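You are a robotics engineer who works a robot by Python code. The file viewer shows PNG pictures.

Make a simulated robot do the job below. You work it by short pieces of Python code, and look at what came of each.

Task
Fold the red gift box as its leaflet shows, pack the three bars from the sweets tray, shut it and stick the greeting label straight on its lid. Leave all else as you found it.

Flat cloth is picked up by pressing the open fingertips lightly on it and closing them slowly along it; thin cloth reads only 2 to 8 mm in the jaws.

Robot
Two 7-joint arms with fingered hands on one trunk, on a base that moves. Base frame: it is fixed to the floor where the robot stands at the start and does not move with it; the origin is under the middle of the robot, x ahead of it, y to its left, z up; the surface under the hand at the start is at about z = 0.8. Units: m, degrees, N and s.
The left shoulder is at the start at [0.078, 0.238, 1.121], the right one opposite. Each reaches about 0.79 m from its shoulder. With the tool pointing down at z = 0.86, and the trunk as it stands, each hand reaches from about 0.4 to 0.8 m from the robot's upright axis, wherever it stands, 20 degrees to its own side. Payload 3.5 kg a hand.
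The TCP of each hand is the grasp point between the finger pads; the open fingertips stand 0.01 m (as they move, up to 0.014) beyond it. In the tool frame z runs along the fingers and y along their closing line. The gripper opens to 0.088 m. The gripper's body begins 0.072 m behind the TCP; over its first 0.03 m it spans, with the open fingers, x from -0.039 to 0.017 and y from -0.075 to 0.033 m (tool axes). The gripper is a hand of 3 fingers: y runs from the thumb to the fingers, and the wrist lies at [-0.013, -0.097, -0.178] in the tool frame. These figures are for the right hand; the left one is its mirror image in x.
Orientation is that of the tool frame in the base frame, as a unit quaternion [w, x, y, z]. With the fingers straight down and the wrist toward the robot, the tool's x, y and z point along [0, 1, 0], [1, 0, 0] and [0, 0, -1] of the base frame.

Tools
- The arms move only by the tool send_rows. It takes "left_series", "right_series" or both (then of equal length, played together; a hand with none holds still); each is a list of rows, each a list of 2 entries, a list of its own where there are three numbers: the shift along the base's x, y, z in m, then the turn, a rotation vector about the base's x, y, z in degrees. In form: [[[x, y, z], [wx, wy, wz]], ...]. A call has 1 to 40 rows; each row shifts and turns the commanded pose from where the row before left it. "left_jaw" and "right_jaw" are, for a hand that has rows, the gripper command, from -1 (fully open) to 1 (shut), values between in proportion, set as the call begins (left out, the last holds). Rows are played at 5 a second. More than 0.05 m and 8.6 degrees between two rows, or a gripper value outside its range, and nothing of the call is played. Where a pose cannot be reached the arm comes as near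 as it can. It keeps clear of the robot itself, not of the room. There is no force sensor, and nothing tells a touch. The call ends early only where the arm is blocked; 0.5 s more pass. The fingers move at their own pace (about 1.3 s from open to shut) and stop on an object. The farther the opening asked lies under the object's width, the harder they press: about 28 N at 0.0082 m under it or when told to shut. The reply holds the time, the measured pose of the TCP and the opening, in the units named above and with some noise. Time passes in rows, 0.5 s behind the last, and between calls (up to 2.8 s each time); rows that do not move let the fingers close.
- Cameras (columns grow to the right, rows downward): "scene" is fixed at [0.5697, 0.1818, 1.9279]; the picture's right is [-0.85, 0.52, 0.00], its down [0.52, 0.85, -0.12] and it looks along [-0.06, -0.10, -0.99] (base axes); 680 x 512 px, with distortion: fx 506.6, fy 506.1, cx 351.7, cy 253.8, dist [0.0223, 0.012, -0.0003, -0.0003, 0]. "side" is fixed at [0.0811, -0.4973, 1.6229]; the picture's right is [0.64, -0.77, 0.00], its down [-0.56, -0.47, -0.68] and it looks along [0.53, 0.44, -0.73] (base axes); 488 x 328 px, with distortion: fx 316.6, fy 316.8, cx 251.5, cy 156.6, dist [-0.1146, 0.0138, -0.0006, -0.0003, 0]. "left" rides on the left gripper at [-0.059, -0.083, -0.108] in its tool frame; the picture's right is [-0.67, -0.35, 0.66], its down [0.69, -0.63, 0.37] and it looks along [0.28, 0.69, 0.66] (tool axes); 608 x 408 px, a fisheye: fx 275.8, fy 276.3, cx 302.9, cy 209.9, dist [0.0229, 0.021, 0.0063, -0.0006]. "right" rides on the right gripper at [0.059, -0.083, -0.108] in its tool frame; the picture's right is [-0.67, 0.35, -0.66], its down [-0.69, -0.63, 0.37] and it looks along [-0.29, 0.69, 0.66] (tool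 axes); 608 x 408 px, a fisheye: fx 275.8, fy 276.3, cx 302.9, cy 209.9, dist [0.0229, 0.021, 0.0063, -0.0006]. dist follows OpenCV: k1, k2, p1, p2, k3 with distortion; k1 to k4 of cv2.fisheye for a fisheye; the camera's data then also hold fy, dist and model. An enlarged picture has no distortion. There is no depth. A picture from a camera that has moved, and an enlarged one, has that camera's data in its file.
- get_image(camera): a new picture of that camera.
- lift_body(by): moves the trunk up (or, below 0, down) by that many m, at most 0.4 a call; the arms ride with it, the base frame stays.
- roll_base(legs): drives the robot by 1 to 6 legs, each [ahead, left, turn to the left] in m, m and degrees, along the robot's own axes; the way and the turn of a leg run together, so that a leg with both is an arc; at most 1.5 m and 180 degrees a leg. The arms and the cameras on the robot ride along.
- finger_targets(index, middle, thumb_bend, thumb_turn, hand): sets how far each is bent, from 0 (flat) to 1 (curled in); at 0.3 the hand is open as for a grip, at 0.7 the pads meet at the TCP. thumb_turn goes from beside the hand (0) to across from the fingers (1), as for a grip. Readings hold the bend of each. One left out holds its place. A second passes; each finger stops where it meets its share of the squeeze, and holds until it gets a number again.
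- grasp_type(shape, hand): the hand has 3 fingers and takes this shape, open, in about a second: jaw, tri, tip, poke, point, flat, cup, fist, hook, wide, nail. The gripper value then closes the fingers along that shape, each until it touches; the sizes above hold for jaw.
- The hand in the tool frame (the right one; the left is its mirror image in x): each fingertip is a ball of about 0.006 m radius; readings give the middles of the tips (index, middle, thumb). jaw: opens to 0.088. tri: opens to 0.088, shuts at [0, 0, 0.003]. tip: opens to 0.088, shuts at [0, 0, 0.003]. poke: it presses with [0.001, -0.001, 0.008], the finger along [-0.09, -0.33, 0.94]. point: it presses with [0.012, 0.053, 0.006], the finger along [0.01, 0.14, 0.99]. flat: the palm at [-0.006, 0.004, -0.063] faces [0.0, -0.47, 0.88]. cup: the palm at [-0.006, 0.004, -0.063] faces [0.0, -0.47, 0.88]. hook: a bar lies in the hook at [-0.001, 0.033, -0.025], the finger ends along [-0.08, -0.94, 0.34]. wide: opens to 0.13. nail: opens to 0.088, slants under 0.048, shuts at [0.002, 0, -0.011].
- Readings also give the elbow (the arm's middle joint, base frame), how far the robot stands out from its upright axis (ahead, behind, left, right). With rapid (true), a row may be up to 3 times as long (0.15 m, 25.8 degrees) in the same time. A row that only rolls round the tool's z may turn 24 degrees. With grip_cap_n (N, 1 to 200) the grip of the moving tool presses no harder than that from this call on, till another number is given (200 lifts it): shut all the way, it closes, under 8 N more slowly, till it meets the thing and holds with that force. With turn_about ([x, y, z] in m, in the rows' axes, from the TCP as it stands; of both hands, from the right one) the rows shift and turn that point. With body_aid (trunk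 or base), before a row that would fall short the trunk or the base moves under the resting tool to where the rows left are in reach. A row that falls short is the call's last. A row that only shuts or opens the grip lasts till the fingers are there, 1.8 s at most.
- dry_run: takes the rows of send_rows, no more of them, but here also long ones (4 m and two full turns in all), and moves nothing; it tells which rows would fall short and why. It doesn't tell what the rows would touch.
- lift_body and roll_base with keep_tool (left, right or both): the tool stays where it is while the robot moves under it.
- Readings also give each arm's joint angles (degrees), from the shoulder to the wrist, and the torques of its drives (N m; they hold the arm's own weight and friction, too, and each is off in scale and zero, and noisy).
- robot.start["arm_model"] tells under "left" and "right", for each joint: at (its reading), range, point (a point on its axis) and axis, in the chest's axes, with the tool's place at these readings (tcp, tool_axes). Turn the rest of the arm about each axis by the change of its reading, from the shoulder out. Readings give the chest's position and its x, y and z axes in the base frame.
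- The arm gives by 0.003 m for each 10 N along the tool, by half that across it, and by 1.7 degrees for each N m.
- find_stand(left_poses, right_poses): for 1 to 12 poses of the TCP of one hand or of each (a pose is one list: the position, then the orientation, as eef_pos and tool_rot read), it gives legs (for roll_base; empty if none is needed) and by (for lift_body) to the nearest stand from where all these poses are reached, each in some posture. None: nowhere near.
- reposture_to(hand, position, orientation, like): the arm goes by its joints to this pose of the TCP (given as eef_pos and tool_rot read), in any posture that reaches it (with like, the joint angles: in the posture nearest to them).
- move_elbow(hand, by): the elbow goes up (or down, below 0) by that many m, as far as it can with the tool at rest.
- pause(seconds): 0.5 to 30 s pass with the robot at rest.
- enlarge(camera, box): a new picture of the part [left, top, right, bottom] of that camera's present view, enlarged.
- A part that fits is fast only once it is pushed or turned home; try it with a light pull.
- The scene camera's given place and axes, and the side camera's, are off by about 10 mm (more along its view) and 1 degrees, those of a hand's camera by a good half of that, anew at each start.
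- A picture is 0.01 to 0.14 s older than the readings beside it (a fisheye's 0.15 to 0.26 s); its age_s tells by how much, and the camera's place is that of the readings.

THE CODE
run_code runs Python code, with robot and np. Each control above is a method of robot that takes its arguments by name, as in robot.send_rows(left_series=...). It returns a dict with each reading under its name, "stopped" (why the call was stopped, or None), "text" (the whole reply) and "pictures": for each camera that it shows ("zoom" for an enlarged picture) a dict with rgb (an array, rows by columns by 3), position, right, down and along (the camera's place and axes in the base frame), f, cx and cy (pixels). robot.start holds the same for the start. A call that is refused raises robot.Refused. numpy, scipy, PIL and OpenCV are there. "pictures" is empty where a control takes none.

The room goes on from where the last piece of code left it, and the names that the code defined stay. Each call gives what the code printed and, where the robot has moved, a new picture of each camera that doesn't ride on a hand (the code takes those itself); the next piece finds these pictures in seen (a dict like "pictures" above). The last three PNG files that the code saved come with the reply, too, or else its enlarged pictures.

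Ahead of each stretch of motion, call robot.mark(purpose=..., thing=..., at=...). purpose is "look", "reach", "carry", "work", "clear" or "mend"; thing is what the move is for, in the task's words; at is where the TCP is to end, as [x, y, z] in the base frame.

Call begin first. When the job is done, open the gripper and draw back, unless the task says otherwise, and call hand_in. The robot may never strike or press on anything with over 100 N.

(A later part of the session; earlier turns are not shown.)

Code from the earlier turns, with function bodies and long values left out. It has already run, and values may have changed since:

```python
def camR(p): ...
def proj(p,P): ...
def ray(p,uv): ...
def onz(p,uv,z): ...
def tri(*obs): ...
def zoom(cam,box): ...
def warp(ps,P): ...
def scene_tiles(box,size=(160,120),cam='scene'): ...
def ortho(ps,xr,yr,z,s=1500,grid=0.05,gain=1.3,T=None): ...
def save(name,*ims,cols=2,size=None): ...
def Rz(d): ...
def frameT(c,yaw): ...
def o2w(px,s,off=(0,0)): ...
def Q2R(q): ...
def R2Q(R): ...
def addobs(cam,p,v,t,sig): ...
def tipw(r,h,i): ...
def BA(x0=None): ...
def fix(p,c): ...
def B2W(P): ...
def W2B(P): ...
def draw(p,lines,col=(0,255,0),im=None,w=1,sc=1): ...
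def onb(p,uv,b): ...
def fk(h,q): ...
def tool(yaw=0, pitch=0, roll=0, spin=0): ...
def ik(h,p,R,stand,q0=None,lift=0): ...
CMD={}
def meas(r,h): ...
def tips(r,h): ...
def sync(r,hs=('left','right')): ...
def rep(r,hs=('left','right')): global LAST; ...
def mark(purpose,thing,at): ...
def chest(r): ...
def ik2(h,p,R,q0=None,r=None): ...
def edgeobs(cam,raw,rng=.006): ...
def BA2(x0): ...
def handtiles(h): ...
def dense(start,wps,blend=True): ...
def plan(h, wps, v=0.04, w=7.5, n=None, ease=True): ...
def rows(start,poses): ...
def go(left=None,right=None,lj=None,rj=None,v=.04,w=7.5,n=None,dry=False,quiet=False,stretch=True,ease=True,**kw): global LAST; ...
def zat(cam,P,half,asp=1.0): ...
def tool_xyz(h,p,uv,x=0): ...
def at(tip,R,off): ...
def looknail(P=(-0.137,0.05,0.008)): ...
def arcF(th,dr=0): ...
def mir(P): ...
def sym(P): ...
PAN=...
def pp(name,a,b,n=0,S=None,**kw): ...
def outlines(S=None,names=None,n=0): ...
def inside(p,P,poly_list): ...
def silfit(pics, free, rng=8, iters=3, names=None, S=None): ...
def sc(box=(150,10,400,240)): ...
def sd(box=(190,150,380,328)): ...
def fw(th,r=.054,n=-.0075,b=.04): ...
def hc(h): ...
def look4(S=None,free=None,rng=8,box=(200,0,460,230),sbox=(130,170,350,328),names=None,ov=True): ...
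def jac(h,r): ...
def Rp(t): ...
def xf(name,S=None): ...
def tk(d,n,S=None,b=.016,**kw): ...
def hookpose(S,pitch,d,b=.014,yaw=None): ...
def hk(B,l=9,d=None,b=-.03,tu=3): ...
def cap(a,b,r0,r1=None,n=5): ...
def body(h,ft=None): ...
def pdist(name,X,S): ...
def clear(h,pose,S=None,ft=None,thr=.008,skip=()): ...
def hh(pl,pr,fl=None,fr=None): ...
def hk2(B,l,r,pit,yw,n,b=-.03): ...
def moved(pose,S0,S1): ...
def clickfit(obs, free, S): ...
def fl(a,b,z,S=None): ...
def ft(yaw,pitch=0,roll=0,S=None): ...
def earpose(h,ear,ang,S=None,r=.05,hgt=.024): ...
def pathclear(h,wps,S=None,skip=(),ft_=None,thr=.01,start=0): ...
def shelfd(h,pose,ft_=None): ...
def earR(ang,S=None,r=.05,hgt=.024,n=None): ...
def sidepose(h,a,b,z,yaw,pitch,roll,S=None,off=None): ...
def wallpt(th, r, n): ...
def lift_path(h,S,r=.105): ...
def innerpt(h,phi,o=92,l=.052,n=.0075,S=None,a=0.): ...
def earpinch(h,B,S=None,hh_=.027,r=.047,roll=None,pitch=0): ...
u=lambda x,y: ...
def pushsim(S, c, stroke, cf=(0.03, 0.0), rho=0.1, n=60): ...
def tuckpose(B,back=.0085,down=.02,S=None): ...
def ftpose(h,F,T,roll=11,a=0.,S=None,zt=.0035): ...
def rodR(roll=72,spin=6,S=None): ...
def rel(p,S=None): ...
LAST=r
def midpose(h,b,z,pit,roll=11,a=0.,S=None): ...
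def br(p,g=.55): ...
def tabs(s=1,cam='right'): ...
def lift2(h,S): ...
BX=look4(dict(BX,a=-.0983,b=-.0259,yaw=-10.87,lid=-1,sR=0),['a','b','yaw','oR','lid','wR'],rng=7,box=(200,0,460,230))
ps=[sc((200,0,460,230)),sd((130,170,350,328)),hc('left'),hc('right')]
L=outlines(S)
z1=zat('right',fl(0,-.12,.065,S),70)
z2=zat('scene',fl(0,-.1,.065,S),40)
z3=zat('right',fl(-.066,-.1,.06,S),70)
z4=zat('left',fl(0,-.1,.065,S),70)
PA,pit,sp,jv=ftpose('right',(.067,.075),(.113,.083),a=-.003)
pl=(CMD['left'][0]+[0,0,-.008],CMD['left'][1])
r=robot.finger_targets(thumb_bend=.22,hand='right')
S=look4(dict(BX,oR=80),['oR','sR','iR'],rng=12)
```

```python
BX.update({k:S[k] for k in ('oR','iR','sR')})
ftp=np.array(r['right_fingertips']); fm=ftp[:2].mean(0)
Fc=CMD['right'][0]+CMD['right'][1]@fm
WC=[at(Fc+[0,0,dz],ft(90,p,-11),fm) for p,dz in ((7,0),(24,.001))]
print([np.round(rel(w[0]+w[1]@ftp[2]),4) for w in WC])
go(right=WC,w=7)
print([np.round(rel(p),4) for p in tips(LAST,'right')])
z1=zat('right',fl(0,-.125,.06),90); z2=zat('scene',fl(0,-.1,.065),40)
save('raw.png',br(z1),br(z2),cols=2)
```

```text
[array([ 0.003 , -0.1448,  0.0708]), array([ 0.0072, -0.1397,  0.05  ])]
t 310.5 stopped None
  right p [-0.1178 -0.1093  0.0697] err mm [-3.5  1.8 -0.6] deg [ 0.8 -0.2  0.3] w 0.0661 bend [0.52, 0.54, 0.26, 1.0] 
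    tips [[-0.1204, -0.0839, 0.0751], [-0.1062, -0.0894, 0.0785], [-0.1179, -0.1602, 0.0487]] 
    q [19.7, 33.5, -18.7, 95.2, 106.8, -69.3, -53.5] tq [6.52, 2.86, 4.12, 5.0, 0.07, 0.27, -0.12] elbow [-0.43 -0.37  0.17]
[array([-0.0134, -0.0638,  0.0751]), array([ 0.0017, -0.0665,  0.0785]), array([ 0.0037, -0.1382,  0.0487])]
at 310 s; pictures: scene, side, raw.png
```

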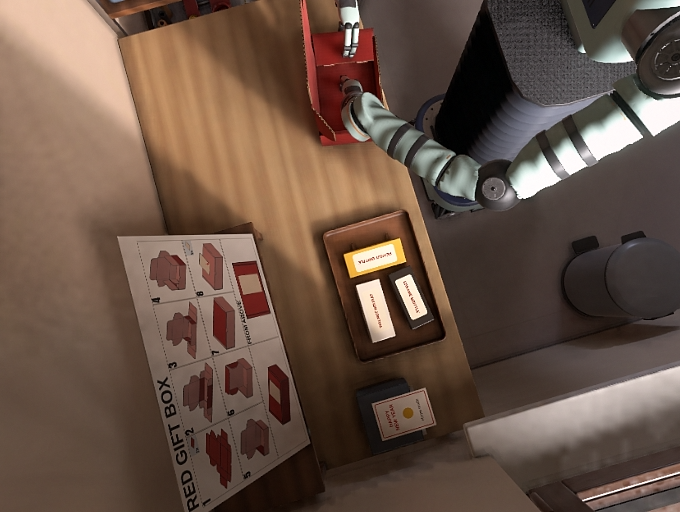

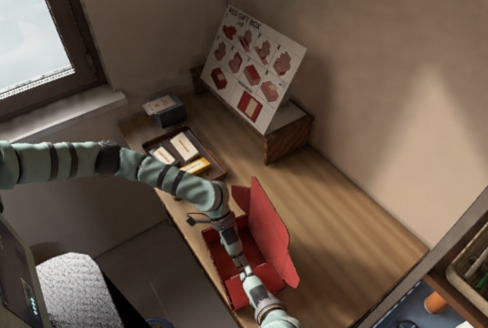

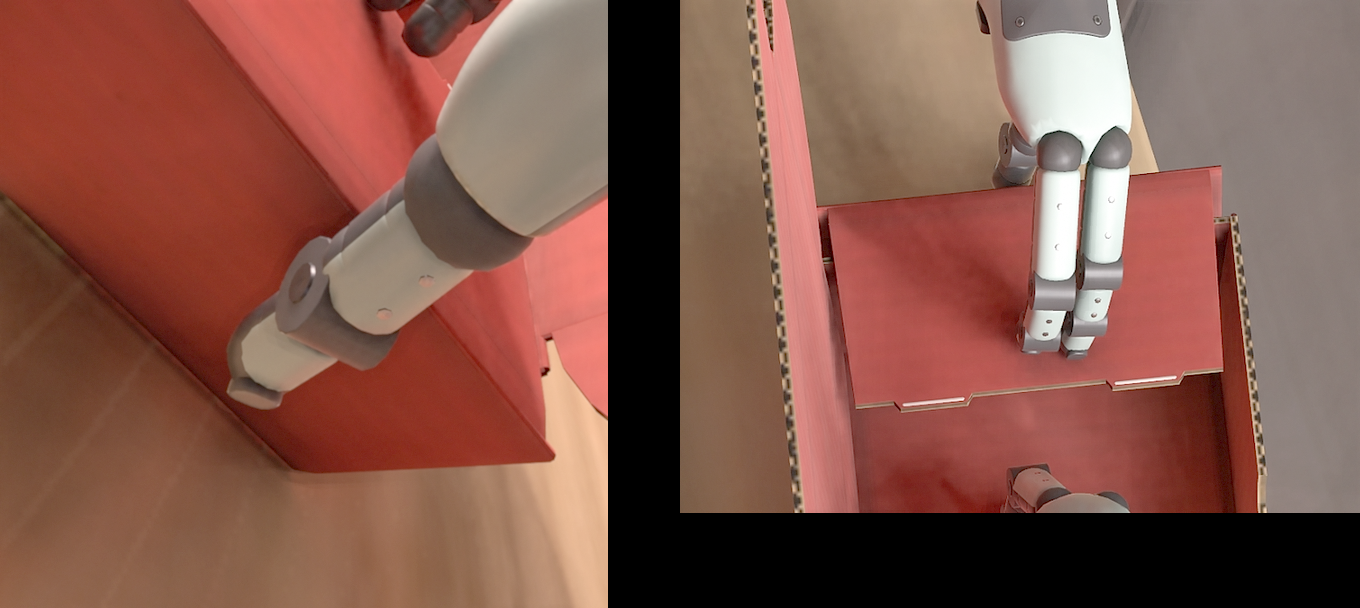

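```python
mark('work','right inner side wall of the gift box',ftpose('right',(.0535,.064),(.1178,.044))[0][0])
go(right=[ftpose('right',(.054,.076),(.1172,.050))[0]],rj=-.25,n=3)
print([np.round(rel(p),4) for p in tips(LAST,'right')])
go(right=[ftpose('right',(.0535,.062),(.1176,.043))[0]],n=3)
print([np.round(rel(p),4) for p in tips(LAST,'right')])
S=look4(dict(BX,oR=90,sR=85,iR=25),['a','b','yaw','oR','sR','iR'],rng=10)
```

```text
t 311.5 stopped None
  right p [-0.1162 -0.1107  0.0654] err mm [-2.9 -1.9 -0.6] deg [ 0.8 -0.2  0.2] w 0.0497 bend [0.71, 0.66, 0.36, 1.0] 
    tips [[-0.1202, -0.1025, 0.0677], [-0.1065, -0.1008, 0.0721], [-0.1179, -0.1333, 0.0502]] 
    q [20.2, 33.6, -19.4, 94.9, 105.1, -69.1, -52.5] tq [8.16, 0.04, 2.71, 7.22, 1.46, 0.75, -0.05] elbow [-0.43 -0.37  0.17]
[array([-0.0095, -0.082 ,  0.0677]), array([ 0.0036, -0.0777,  0.0721]), array([-0.0014, -0.1118,  0.0502])]
t 312.5 stopped None
  right p [-0.1166 -0.1076  0.0575] err mm [-3.3  0.8  1.9] deg [ 0.9 -0.3  0.2] w 0.0229 bend [0.66, 0.68, 0.55, 1.0] 
    tips [[-0.1188, -0.0961, 0.0549], [-0.1055, -0.1014, 0.059], [-0.1184, -0.1364, 0.0462]] 
    q [21.8, 34.3, -22.6, 96.4, 97.8, -68.7, -46.0] tq [5.11, 2.86, 2.32, 3.89, -0.19, -0.25, -0.1] elbow [-0.42 -0.37  0.18]
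[array([-0.0095, -0.0754,  0.0549]), array([ 0.0046, -0.0782,  0.059 ]), array([-0.0014, -0.1149,  0.0462])]
510 pts, med mm 1.2 {'a': -0.0947, 'b': -0.0256, 'yaw': -10.9869, 'oR': 90.2834, 'sR': 84.0817, 'iR': 35.6817}
at 313 s; pictures: scene, side, h.png
```

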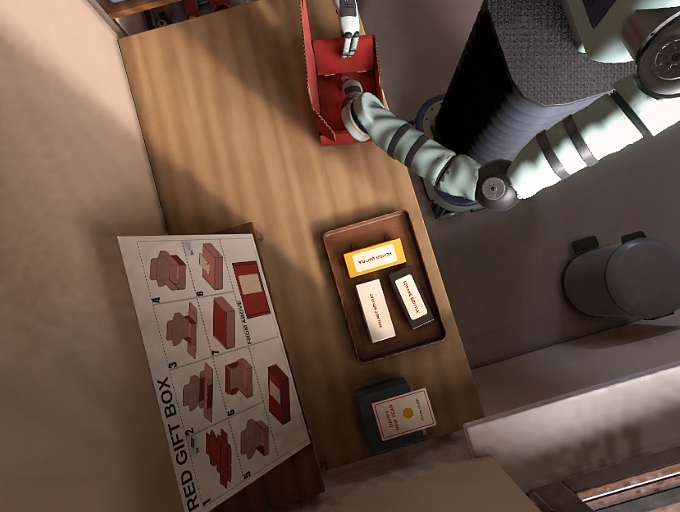

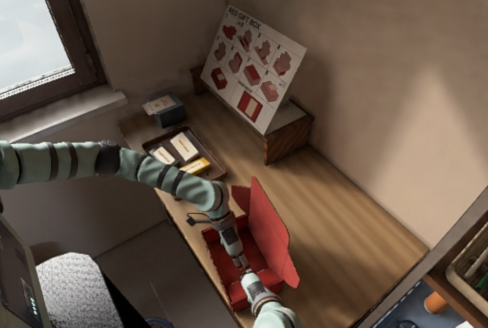

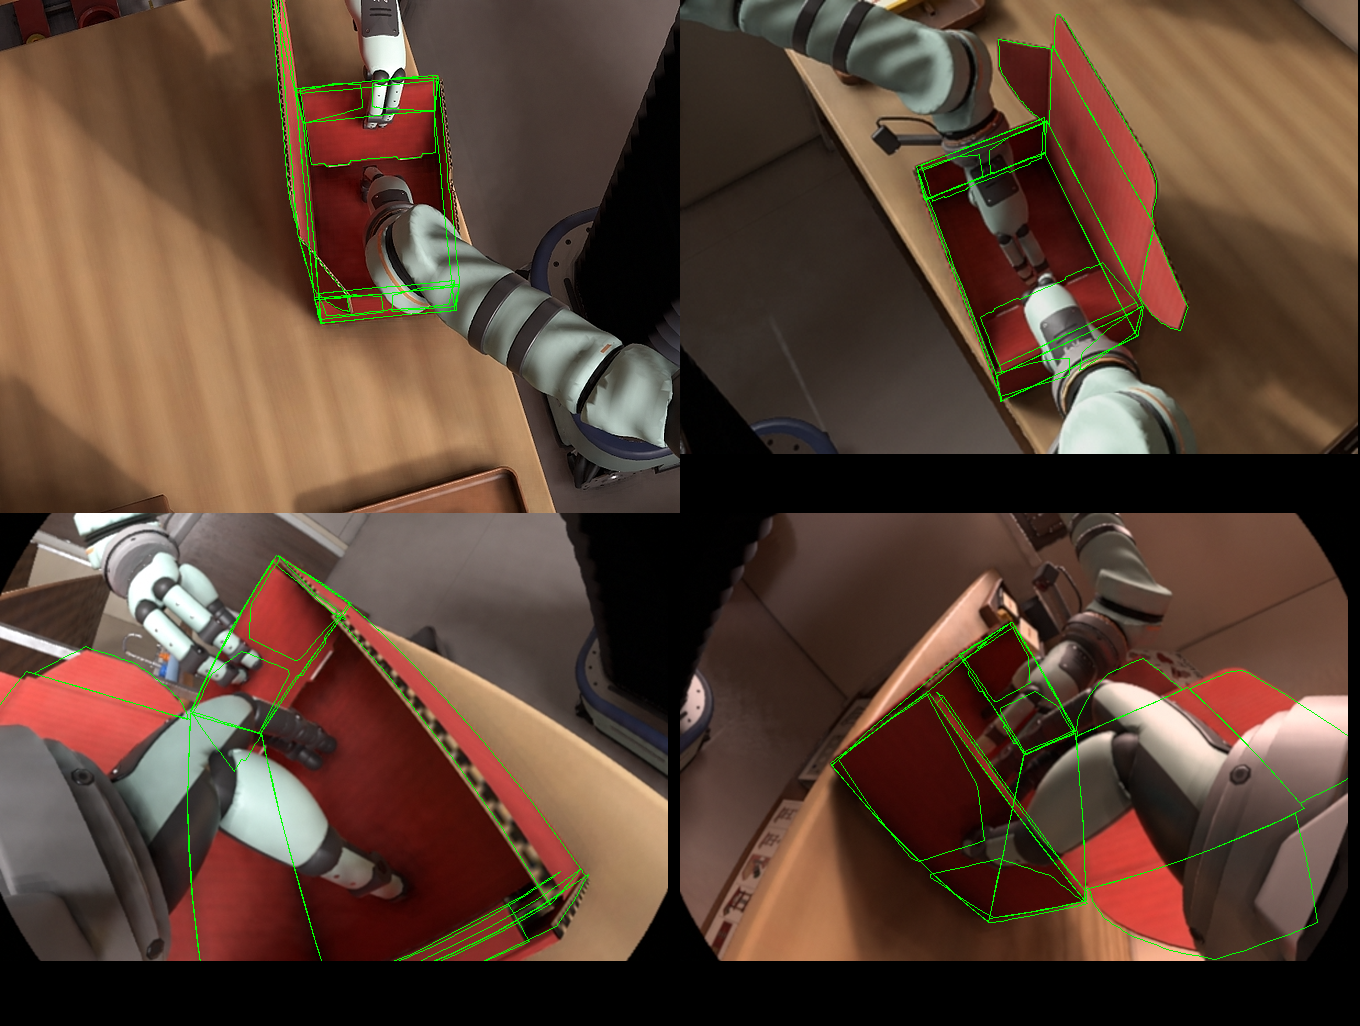

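```python
BX.update(a=-.095,b=-.025,yaw=-11,oR=90,sR=85,iR=36)
go(right=[midpose('right',.092,.043,8),midpose('right',.097,.031,-2)],rj=.1,n=5)
print([np.round(rel(p),4) for p in tips(LAST,'right')])
tabs(-1,'left')
```

```text
t 314.1 stopped None
  right p [-0.1184 -0.1183  0.0337] err mm [-3.3  1.4 -0.5] deg [ 1.  -0.1  0.3] w 0.0475 bend [0.47, 0.48, 0.5, 1.0] 
    tips [[-0.1166, -0.0856, 0.0304], [-0.1038, -0.0891, 0.0325], [-0.1242, -0.1471, 0.0325]] 
    q [27.2, 35.5, -30.7, 99.0, 81.2, -76.8, -24.9] tq [6.55, 2.85, 4.59, 4.42, -0.33, 0.03, -0.17] elbow [-0.39 -0.37  0.19]
[array([-0.0096, -0.0636,  0.0304]), array([ 0.0036, -0.0646,  0.0325]), array([-0.0054, -0.1254,  0.0325])]
at 315 s; pictures: scene, side, raw.png
```

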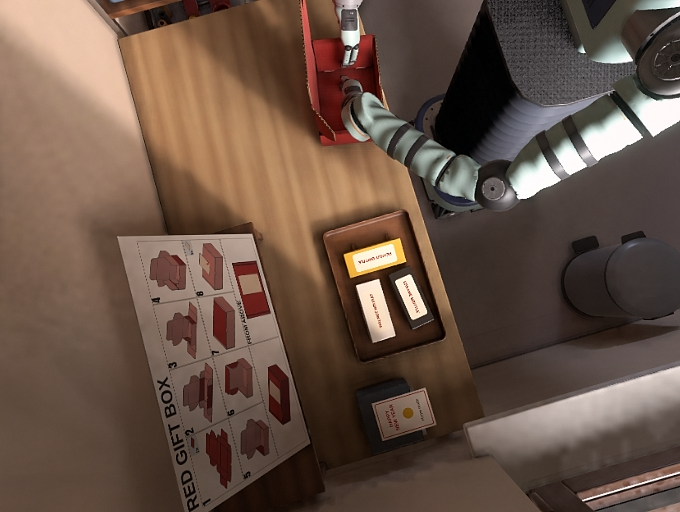

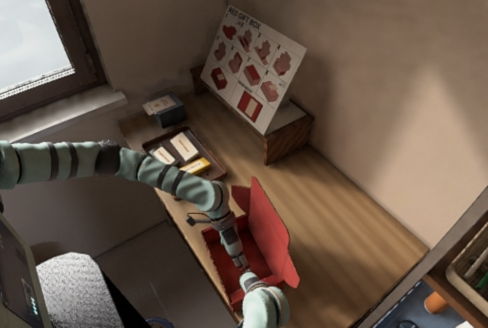

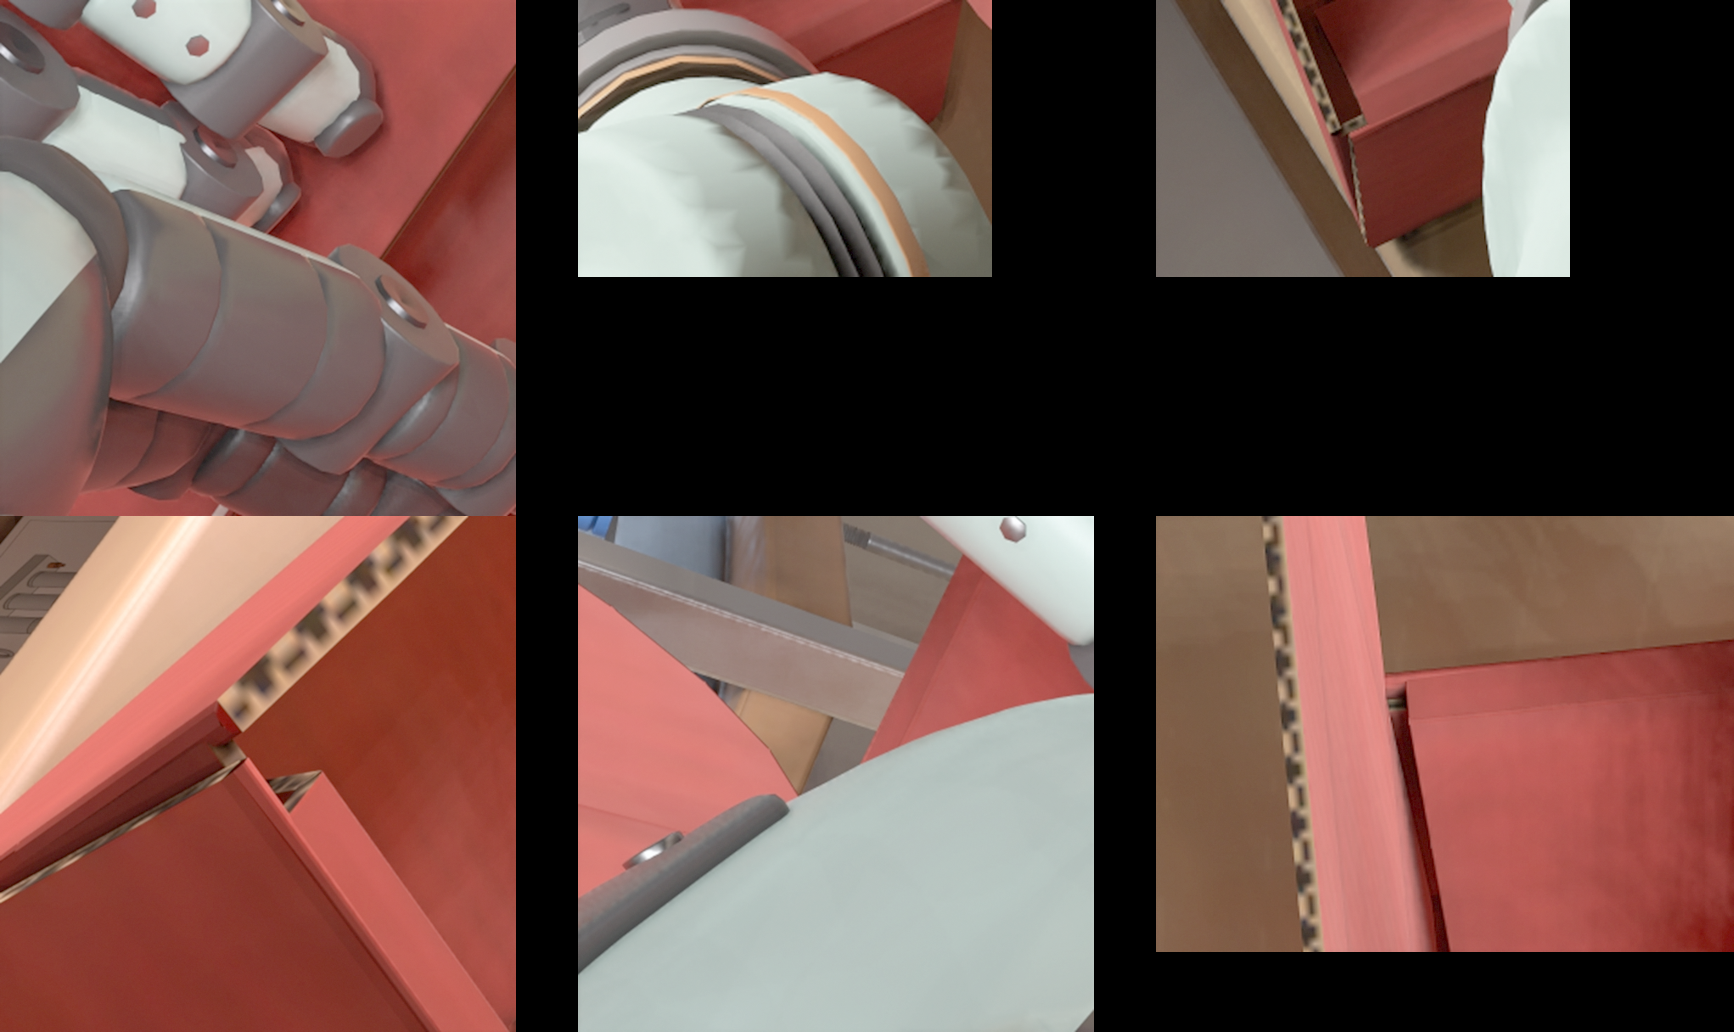

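```python
go(right=[midpose('right',.1045,.0235,-6)],rj=.45,n=3)
go(right=[midpose('right',.1052,.0245,-3)],rj=1,n=3)
print([np.round(rel(p),4) for p in tips(LAST,'right')])
def tabsR():
    zs=[zat('left',fl(-.037,-.101,.004),12),zat('scene',fl(.037,-.101,.004),8),zat('scene',fl(-.037,-.101,.004),8),zat('right',fl(-.066,-.104,.07),40),zat('left',fl(-.066,-.104,.07),18),zat('scene',fl(0,-.1,.04),35)]
    save('raw.png',*[br(p) for p in zs],cols=3,size=.85)
tabsR()
```

```text
t 315.9 stopped None
  right p [-0.1185 -0.1244  0.0273] err mm [-2.   2.5  0.6] deg [ 1.  -0.1  0.1] w 0.0334 bend [0.53, 0.53, 0.58, 1.0] 
    tips [[-0.1177, -0.0999, 0.0207], [-0.1043, -0.1018, 0.024], [-0.1219, -0.1412, 0.0283]] 
    q [27.9, 35.7, -32.4, 98.9, 78.4, -78.8, -21.5] tq [6.03, 4.4, 4.57, 3.08, -0.74, -0.64, -0.16] elbow [-0.39 -0.37  0.2 ]
t 316.8 stopped None
  right p [-0.1183 -0.1243  0.0265] err mm [-1.7  3.5 -1.2] deg [ 0.8 -0.1  0.2] w 0.0331 bend [0.53, 0.53, 0.58, 1.0] 
    tips [[-0.1177, -0.0995, 0.0211], [-0.1043, -0.1015, 0.0244], [-0.1213, -0.1402, 0.0268]] 
    q [26.6, 36.1, -31.0, 98.6, 80.4, -76.4, -25.3] tq [6.64, 5.2, 5.36, 4.05, -0.48, -0.37, -0.12] elbow [-0.4  -0.37  0.19]
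[array([-0.0081, -0.0775,  0.0211]), array([ 0.0054, -0.0769,  0.0244]), array([-0.0038, -0.1181,  0.0268])]
at 317 s; pictures: scene, side, raw.png
```

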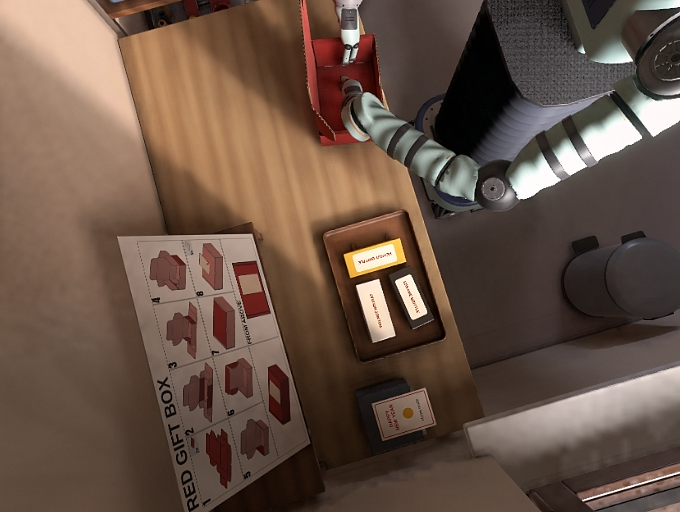

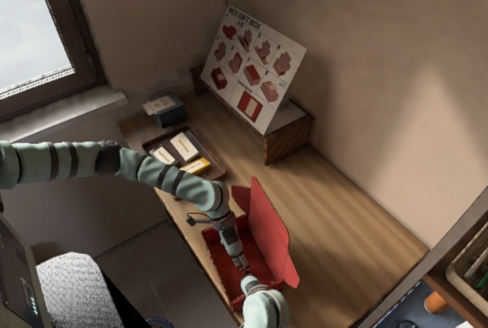

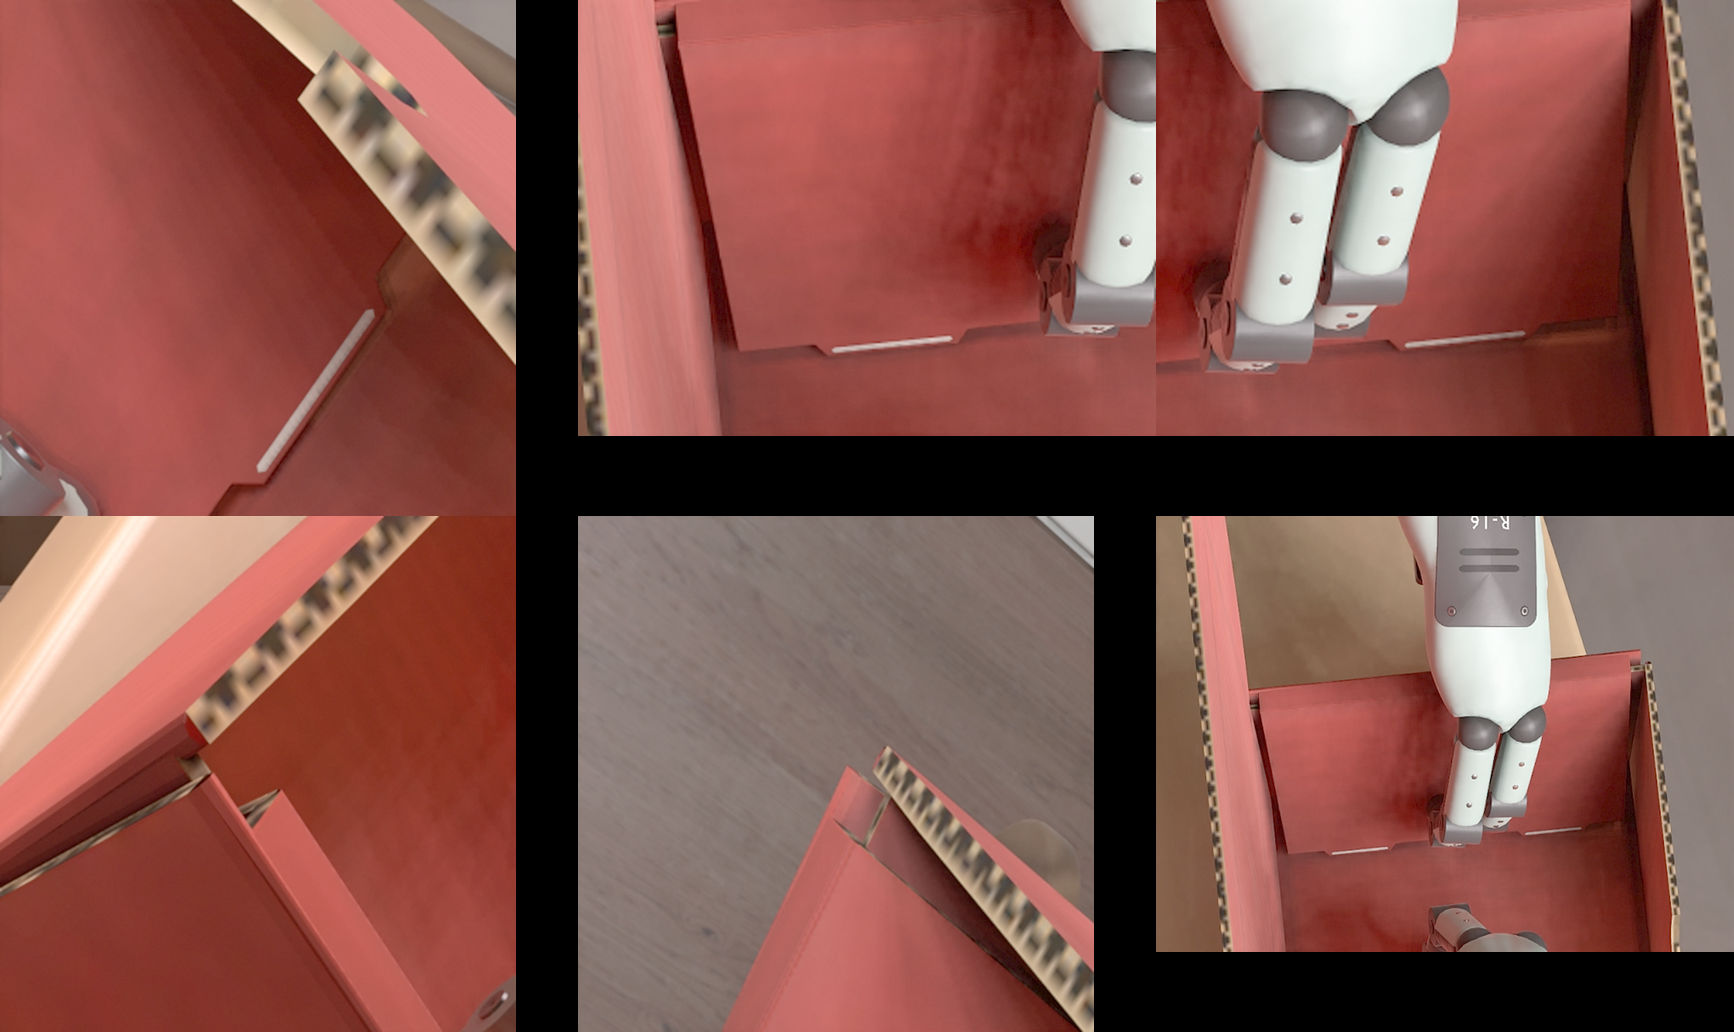

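```python
go(right=[midpose('right',.1045,.0275,5)],rj=1,n=3,grip_cap_n=200)
print([np.round(rel(p),4) for p in tips(LAST,'right')])
tabsR()
```

```text
t 318.3 stopped None
  right p [-0.1197 -0.1259  0.0281] err mm [-3.1  1.7 -2.6] deg [ 0.9  0.  -0. ] w 0.024 bend [0.56, 0.57, 0.63, 1.0] 
    tips [[-0.1206, -0.1042, 0.0252], [-0.1065, -0.1068, 0.0282], [-0.122, -0.136, 0.0259]] 
    q [23.4, 36.2, -27.3, 97.0, 87.4, -71.0, -36.1] tq [6.48, 4.89, 5.84, 4.62, -0.4, -0.11, -0.19] elbow [-0.41 -0.37  0.19]
[array([-0.01  , -0.0826,  0.0252]), array([ 0.0044, -0.0825,  0.0282]), array([-0.0053, -0.1141,  0.0259])]
at 318 s; pictures: scene, side, raw.png
```

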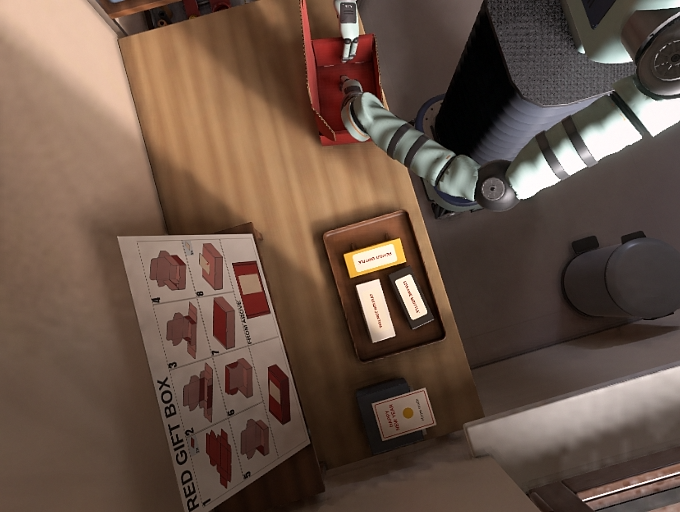

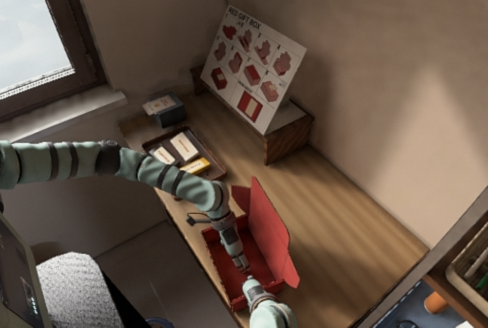

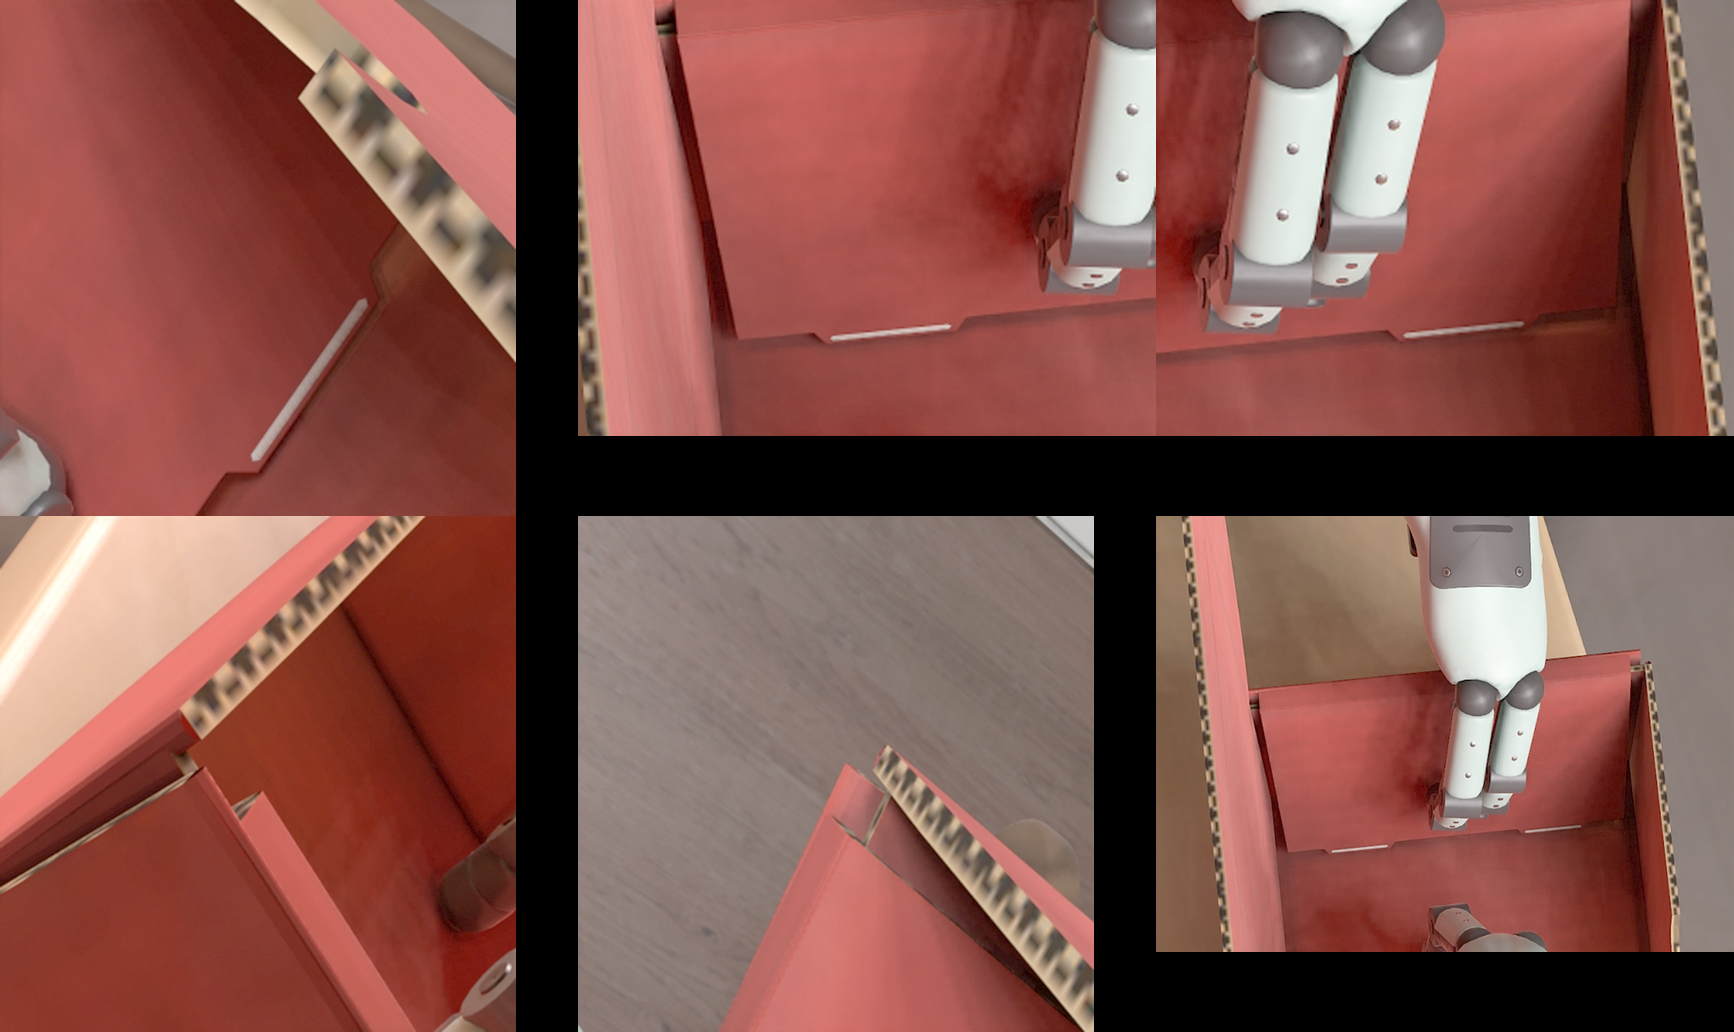

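```python
go(right=[midpose('right',.1035,.0285,15)],rj=1,n=4)
print([np.round(rel(p),4) for p in tips(LAST,'right')])
tabsR()
```

```text
t 319.7 stopped None
  right p [-0.1198 -0.1292  0.0285] err mm [-3.3 -2.1 -3.1] deg [ 0.7 -0.2  0.2] w 0.0114 bend [0.68, 0.67, 0.66, 1.0] 
    tips [[-0.1249, -0.1178, 0.0278], [-0.1089, -0.12, 0.0315], [-0.1217, -0.1354, 0.0272]] 
    q [19.9, 35.1, -22.7, 93.4, 98.5, -67.6, -50.7] tq [8.81, 0.1, 4.04, 7.44, 1.5, 0.87, -0.03] elbow [-0.42 -0.37  0.17]
[array([-0.0117, -0.0968,  0.0278]), array([ 0.0045, -0.0959,  0.0315]), array([-0.0051, -0.1135,  0.0272])]
at 320 s; pictures: scene, side, raw.png
```

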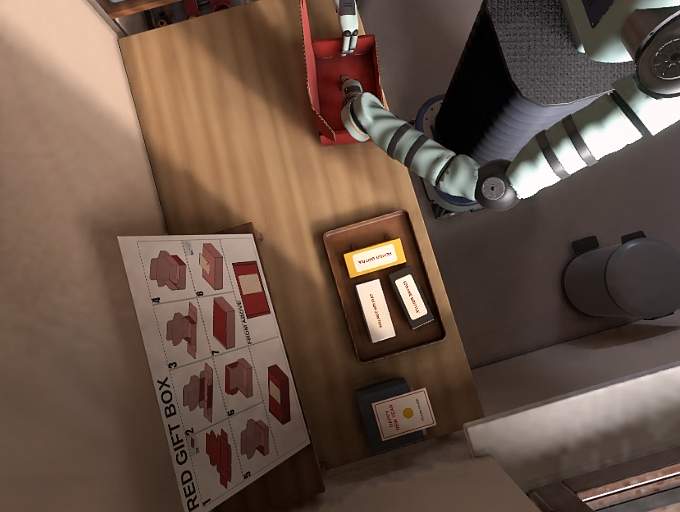

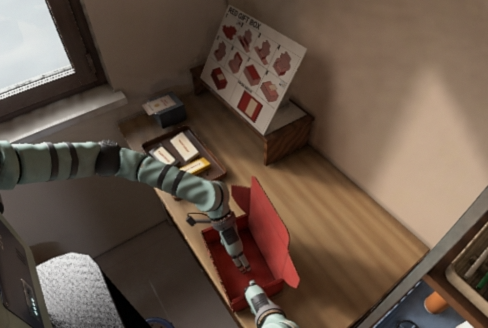

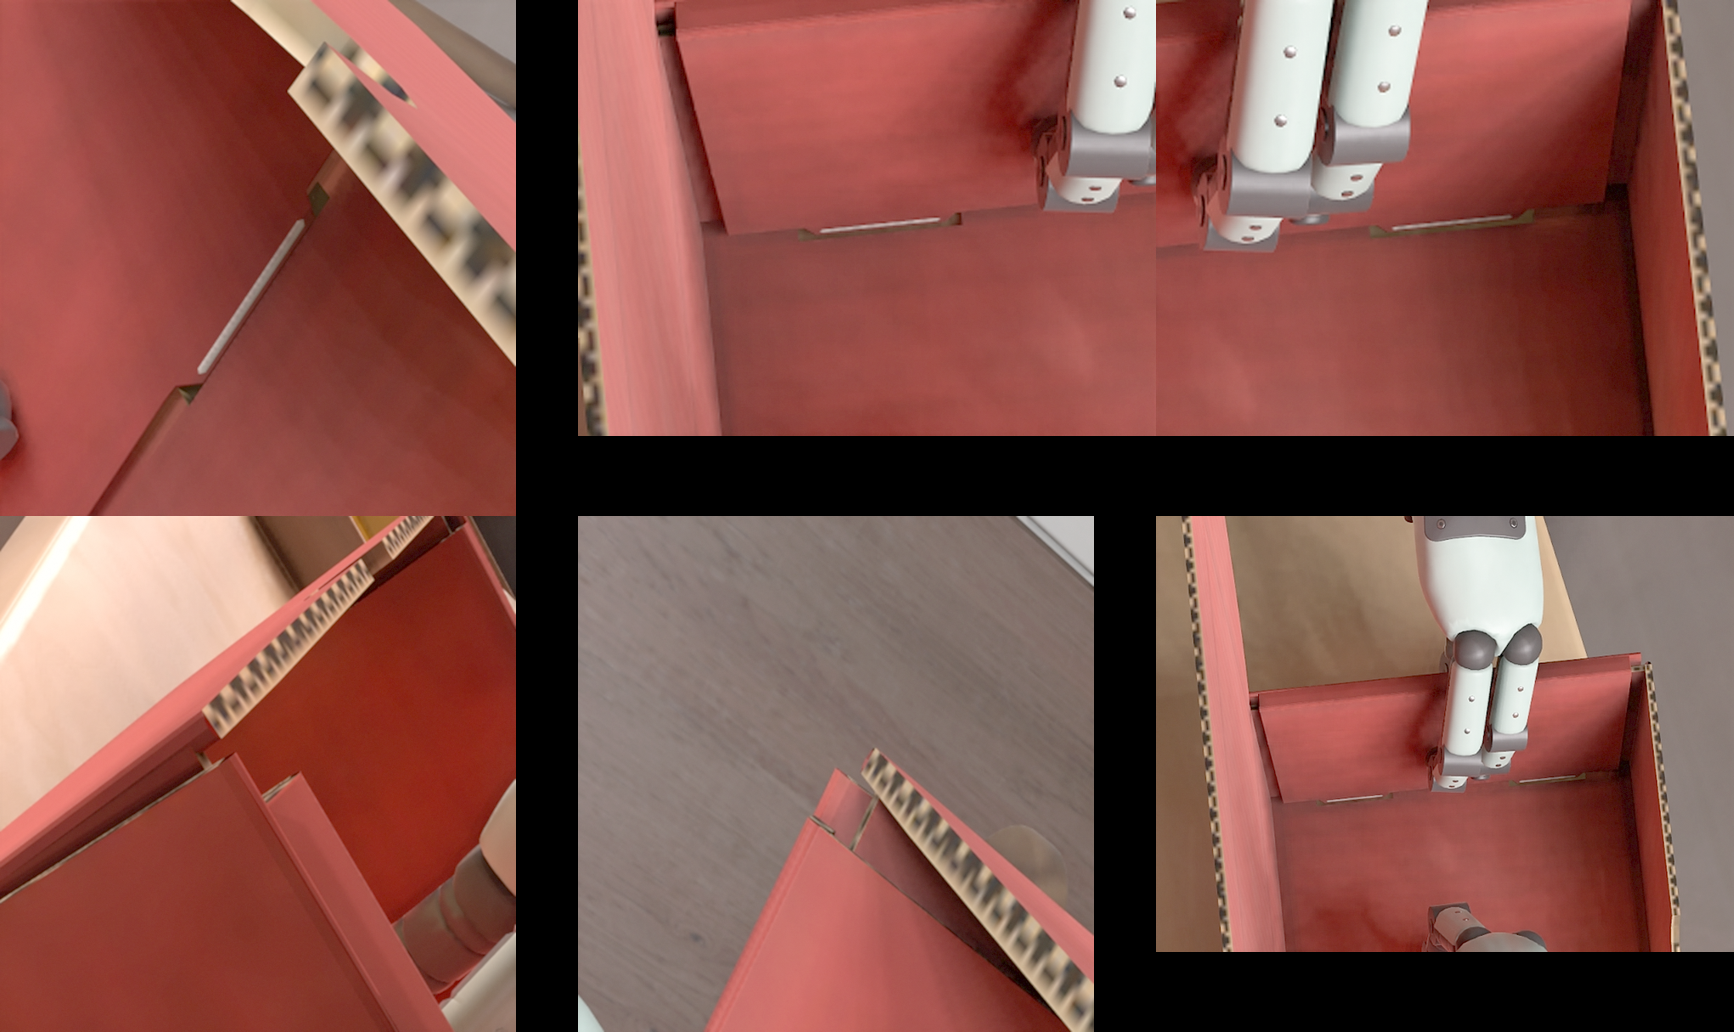

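```python
go(right=[midpose('right',.1045,.02,4,roll=18),midpose('right',.1035,.005,7,roll=30)],rj=1,grip_cap_n=14,v=.008,w=5)
print([np.round(rel(p),4) for p in tips(LAST,'right')])
tabsR()
```

```text
t 321.6 stopped None
  right p [-0.1214 -0.127   0.0159] err mm [-4.1 -0.5  8.4] deg [1.2 1.5 0.1] w 0.0125 bend [0.7, 0.69, 0.66, 1.0] 
    tips [[-0.1231, -0.1185, 0.0131], [-0.112, -0.1197, 0.0206], [-0.1203, -0.1356, 0.0143]] 
    q [13.2, 32.5, -24.4, 102.8, 71.2, -56.9, -51.4] tq [-4.23, 1.35, -4.65, -1.7, -0.58, -2.3, -0.65] elbow [-0.46 -0.37  0.16]
[array([-0.0097, -0.0971,  0.0131]), array([ 0.0014, -0.0962,  0.0206]), array([-0.0038, -0.1134,  0.0143])]
at 322 s; pictures: scene, side, raw.png
```

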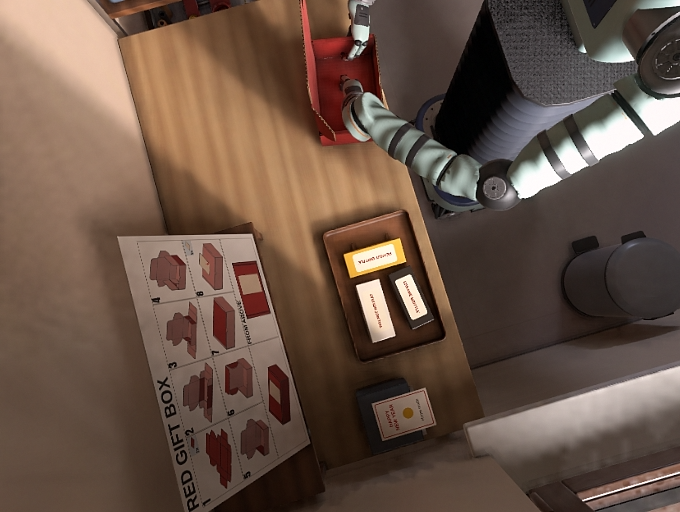

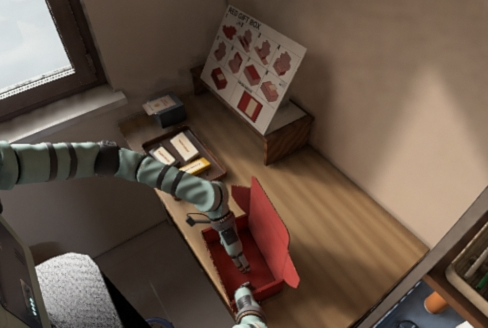

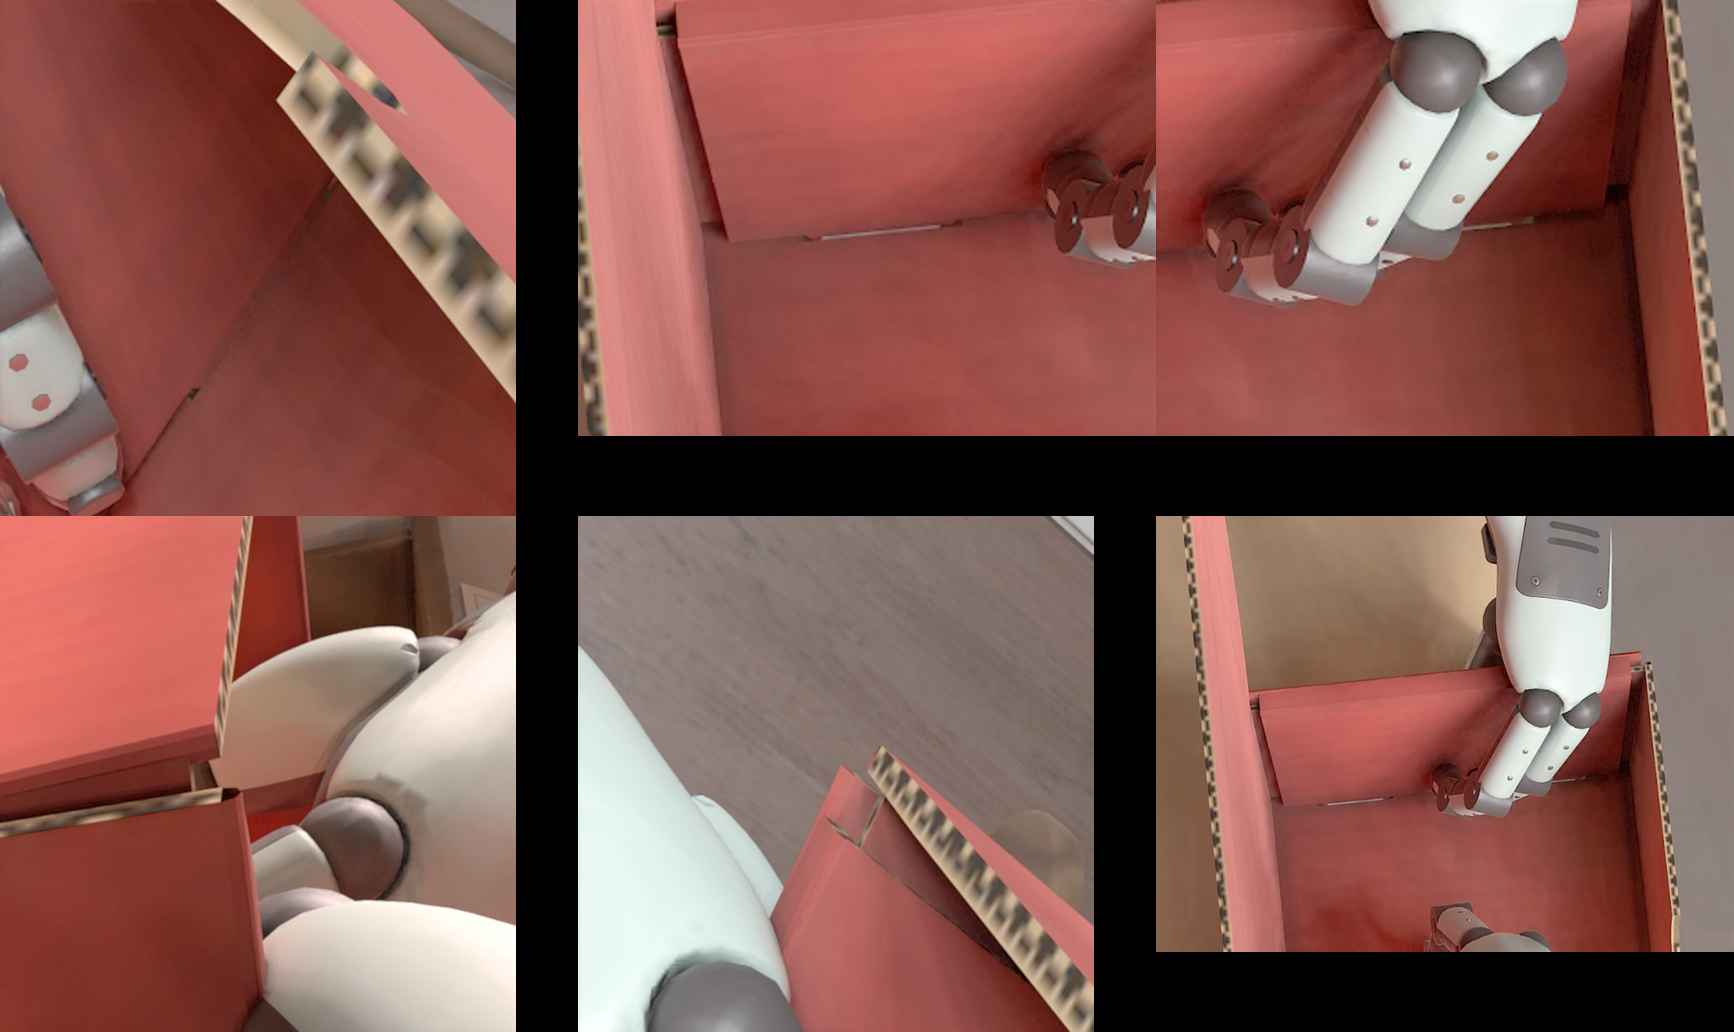

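```python
go(right=[midpose('right',.1035,-.003,5,roll=32)],n=2)
print([np.round(rel(p),4) for p in tips(LAST,'right')])
tabsR()
for k in ('lid','tuck','wR','F','B'): print(k,PAN[k])
```

```text
t 322.5 stopped None
  right p [-0.121  -0.1253  0.0139] err mm [-3.5  1.1 14.5] deg [ 1.3  2.1 -0.3] w 0.0125 bend [0.71, 0.7, 0.65, 1.0] 
    tips [[-0.1225, -0.1173, 0.0117], [-0.1114, -0.1181, 0.0185], [-0.1193, -0.1347, 0.013]] 
    q [12.6, 31.2, -24.4, 103.7, 66.3, -57.5, -49.2] tq [-10.31, 1.98, -7.71, -7.1, -1.44, -4.05, -0.81] elbow [-0.46 -0.36  0.16]
[array([-0.0093, -0.0959,  0.0117]), array([ 0.0016, -0.0945,  0.0185]), array([-0.0029, -0.1123,  0.013 ])]
lid ('B', (0.1368, 0), (0, -1), [(0.1368, 0.0976), (0.2718, 0.0976), (0.2718, -0.0976), (0.1368, -0.0976)])
tuck ('lid', (0.2718, 0), (0, -1), [(0.2718, 0.0928), (0.314, 0.0928), (0.324, 0.09), (0.331, 0.083), (0.3336, 0.073), (0.3336, -0.073), (0.331, -0.083), (0.324, -0.09), (0.314, -0.0928), (0.2718, -0.0928)])
wR ('lid', (0, -0.0976), (-1, 0), [(0.139, -0.0976), (0.1405, -0.107), (0.147, -0.12), (0.16, -0.133), (0.178, -0.146), (0.197, -0.156), (0.244, -0.156), (0.2655, -0.0976)])
F ('floor', (-0.0688, 0), (0, 1), [(-0.1266, 0), (-0.1285, 0.006), (-0.132, 0.009), (-0.1368, 0.0105), (-0.1368, 0.1056), (-0.0688, 0.1056), (-0.0688, -0.1056), (-0.1368, -0.1056), (-0.1368, -0.0105), (-0.132, -0.009), (-0.1285, -0.006), (-0.1266, 0)])
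B ('floor', (0.0688, 0), (0, -1), [(0.0688, 0.1056), (0.1368, 0.1056), (0.1368, -0.1056), (0.0688, -0.1056)])
at 322 s; pictures: scene, side, raw.png
```

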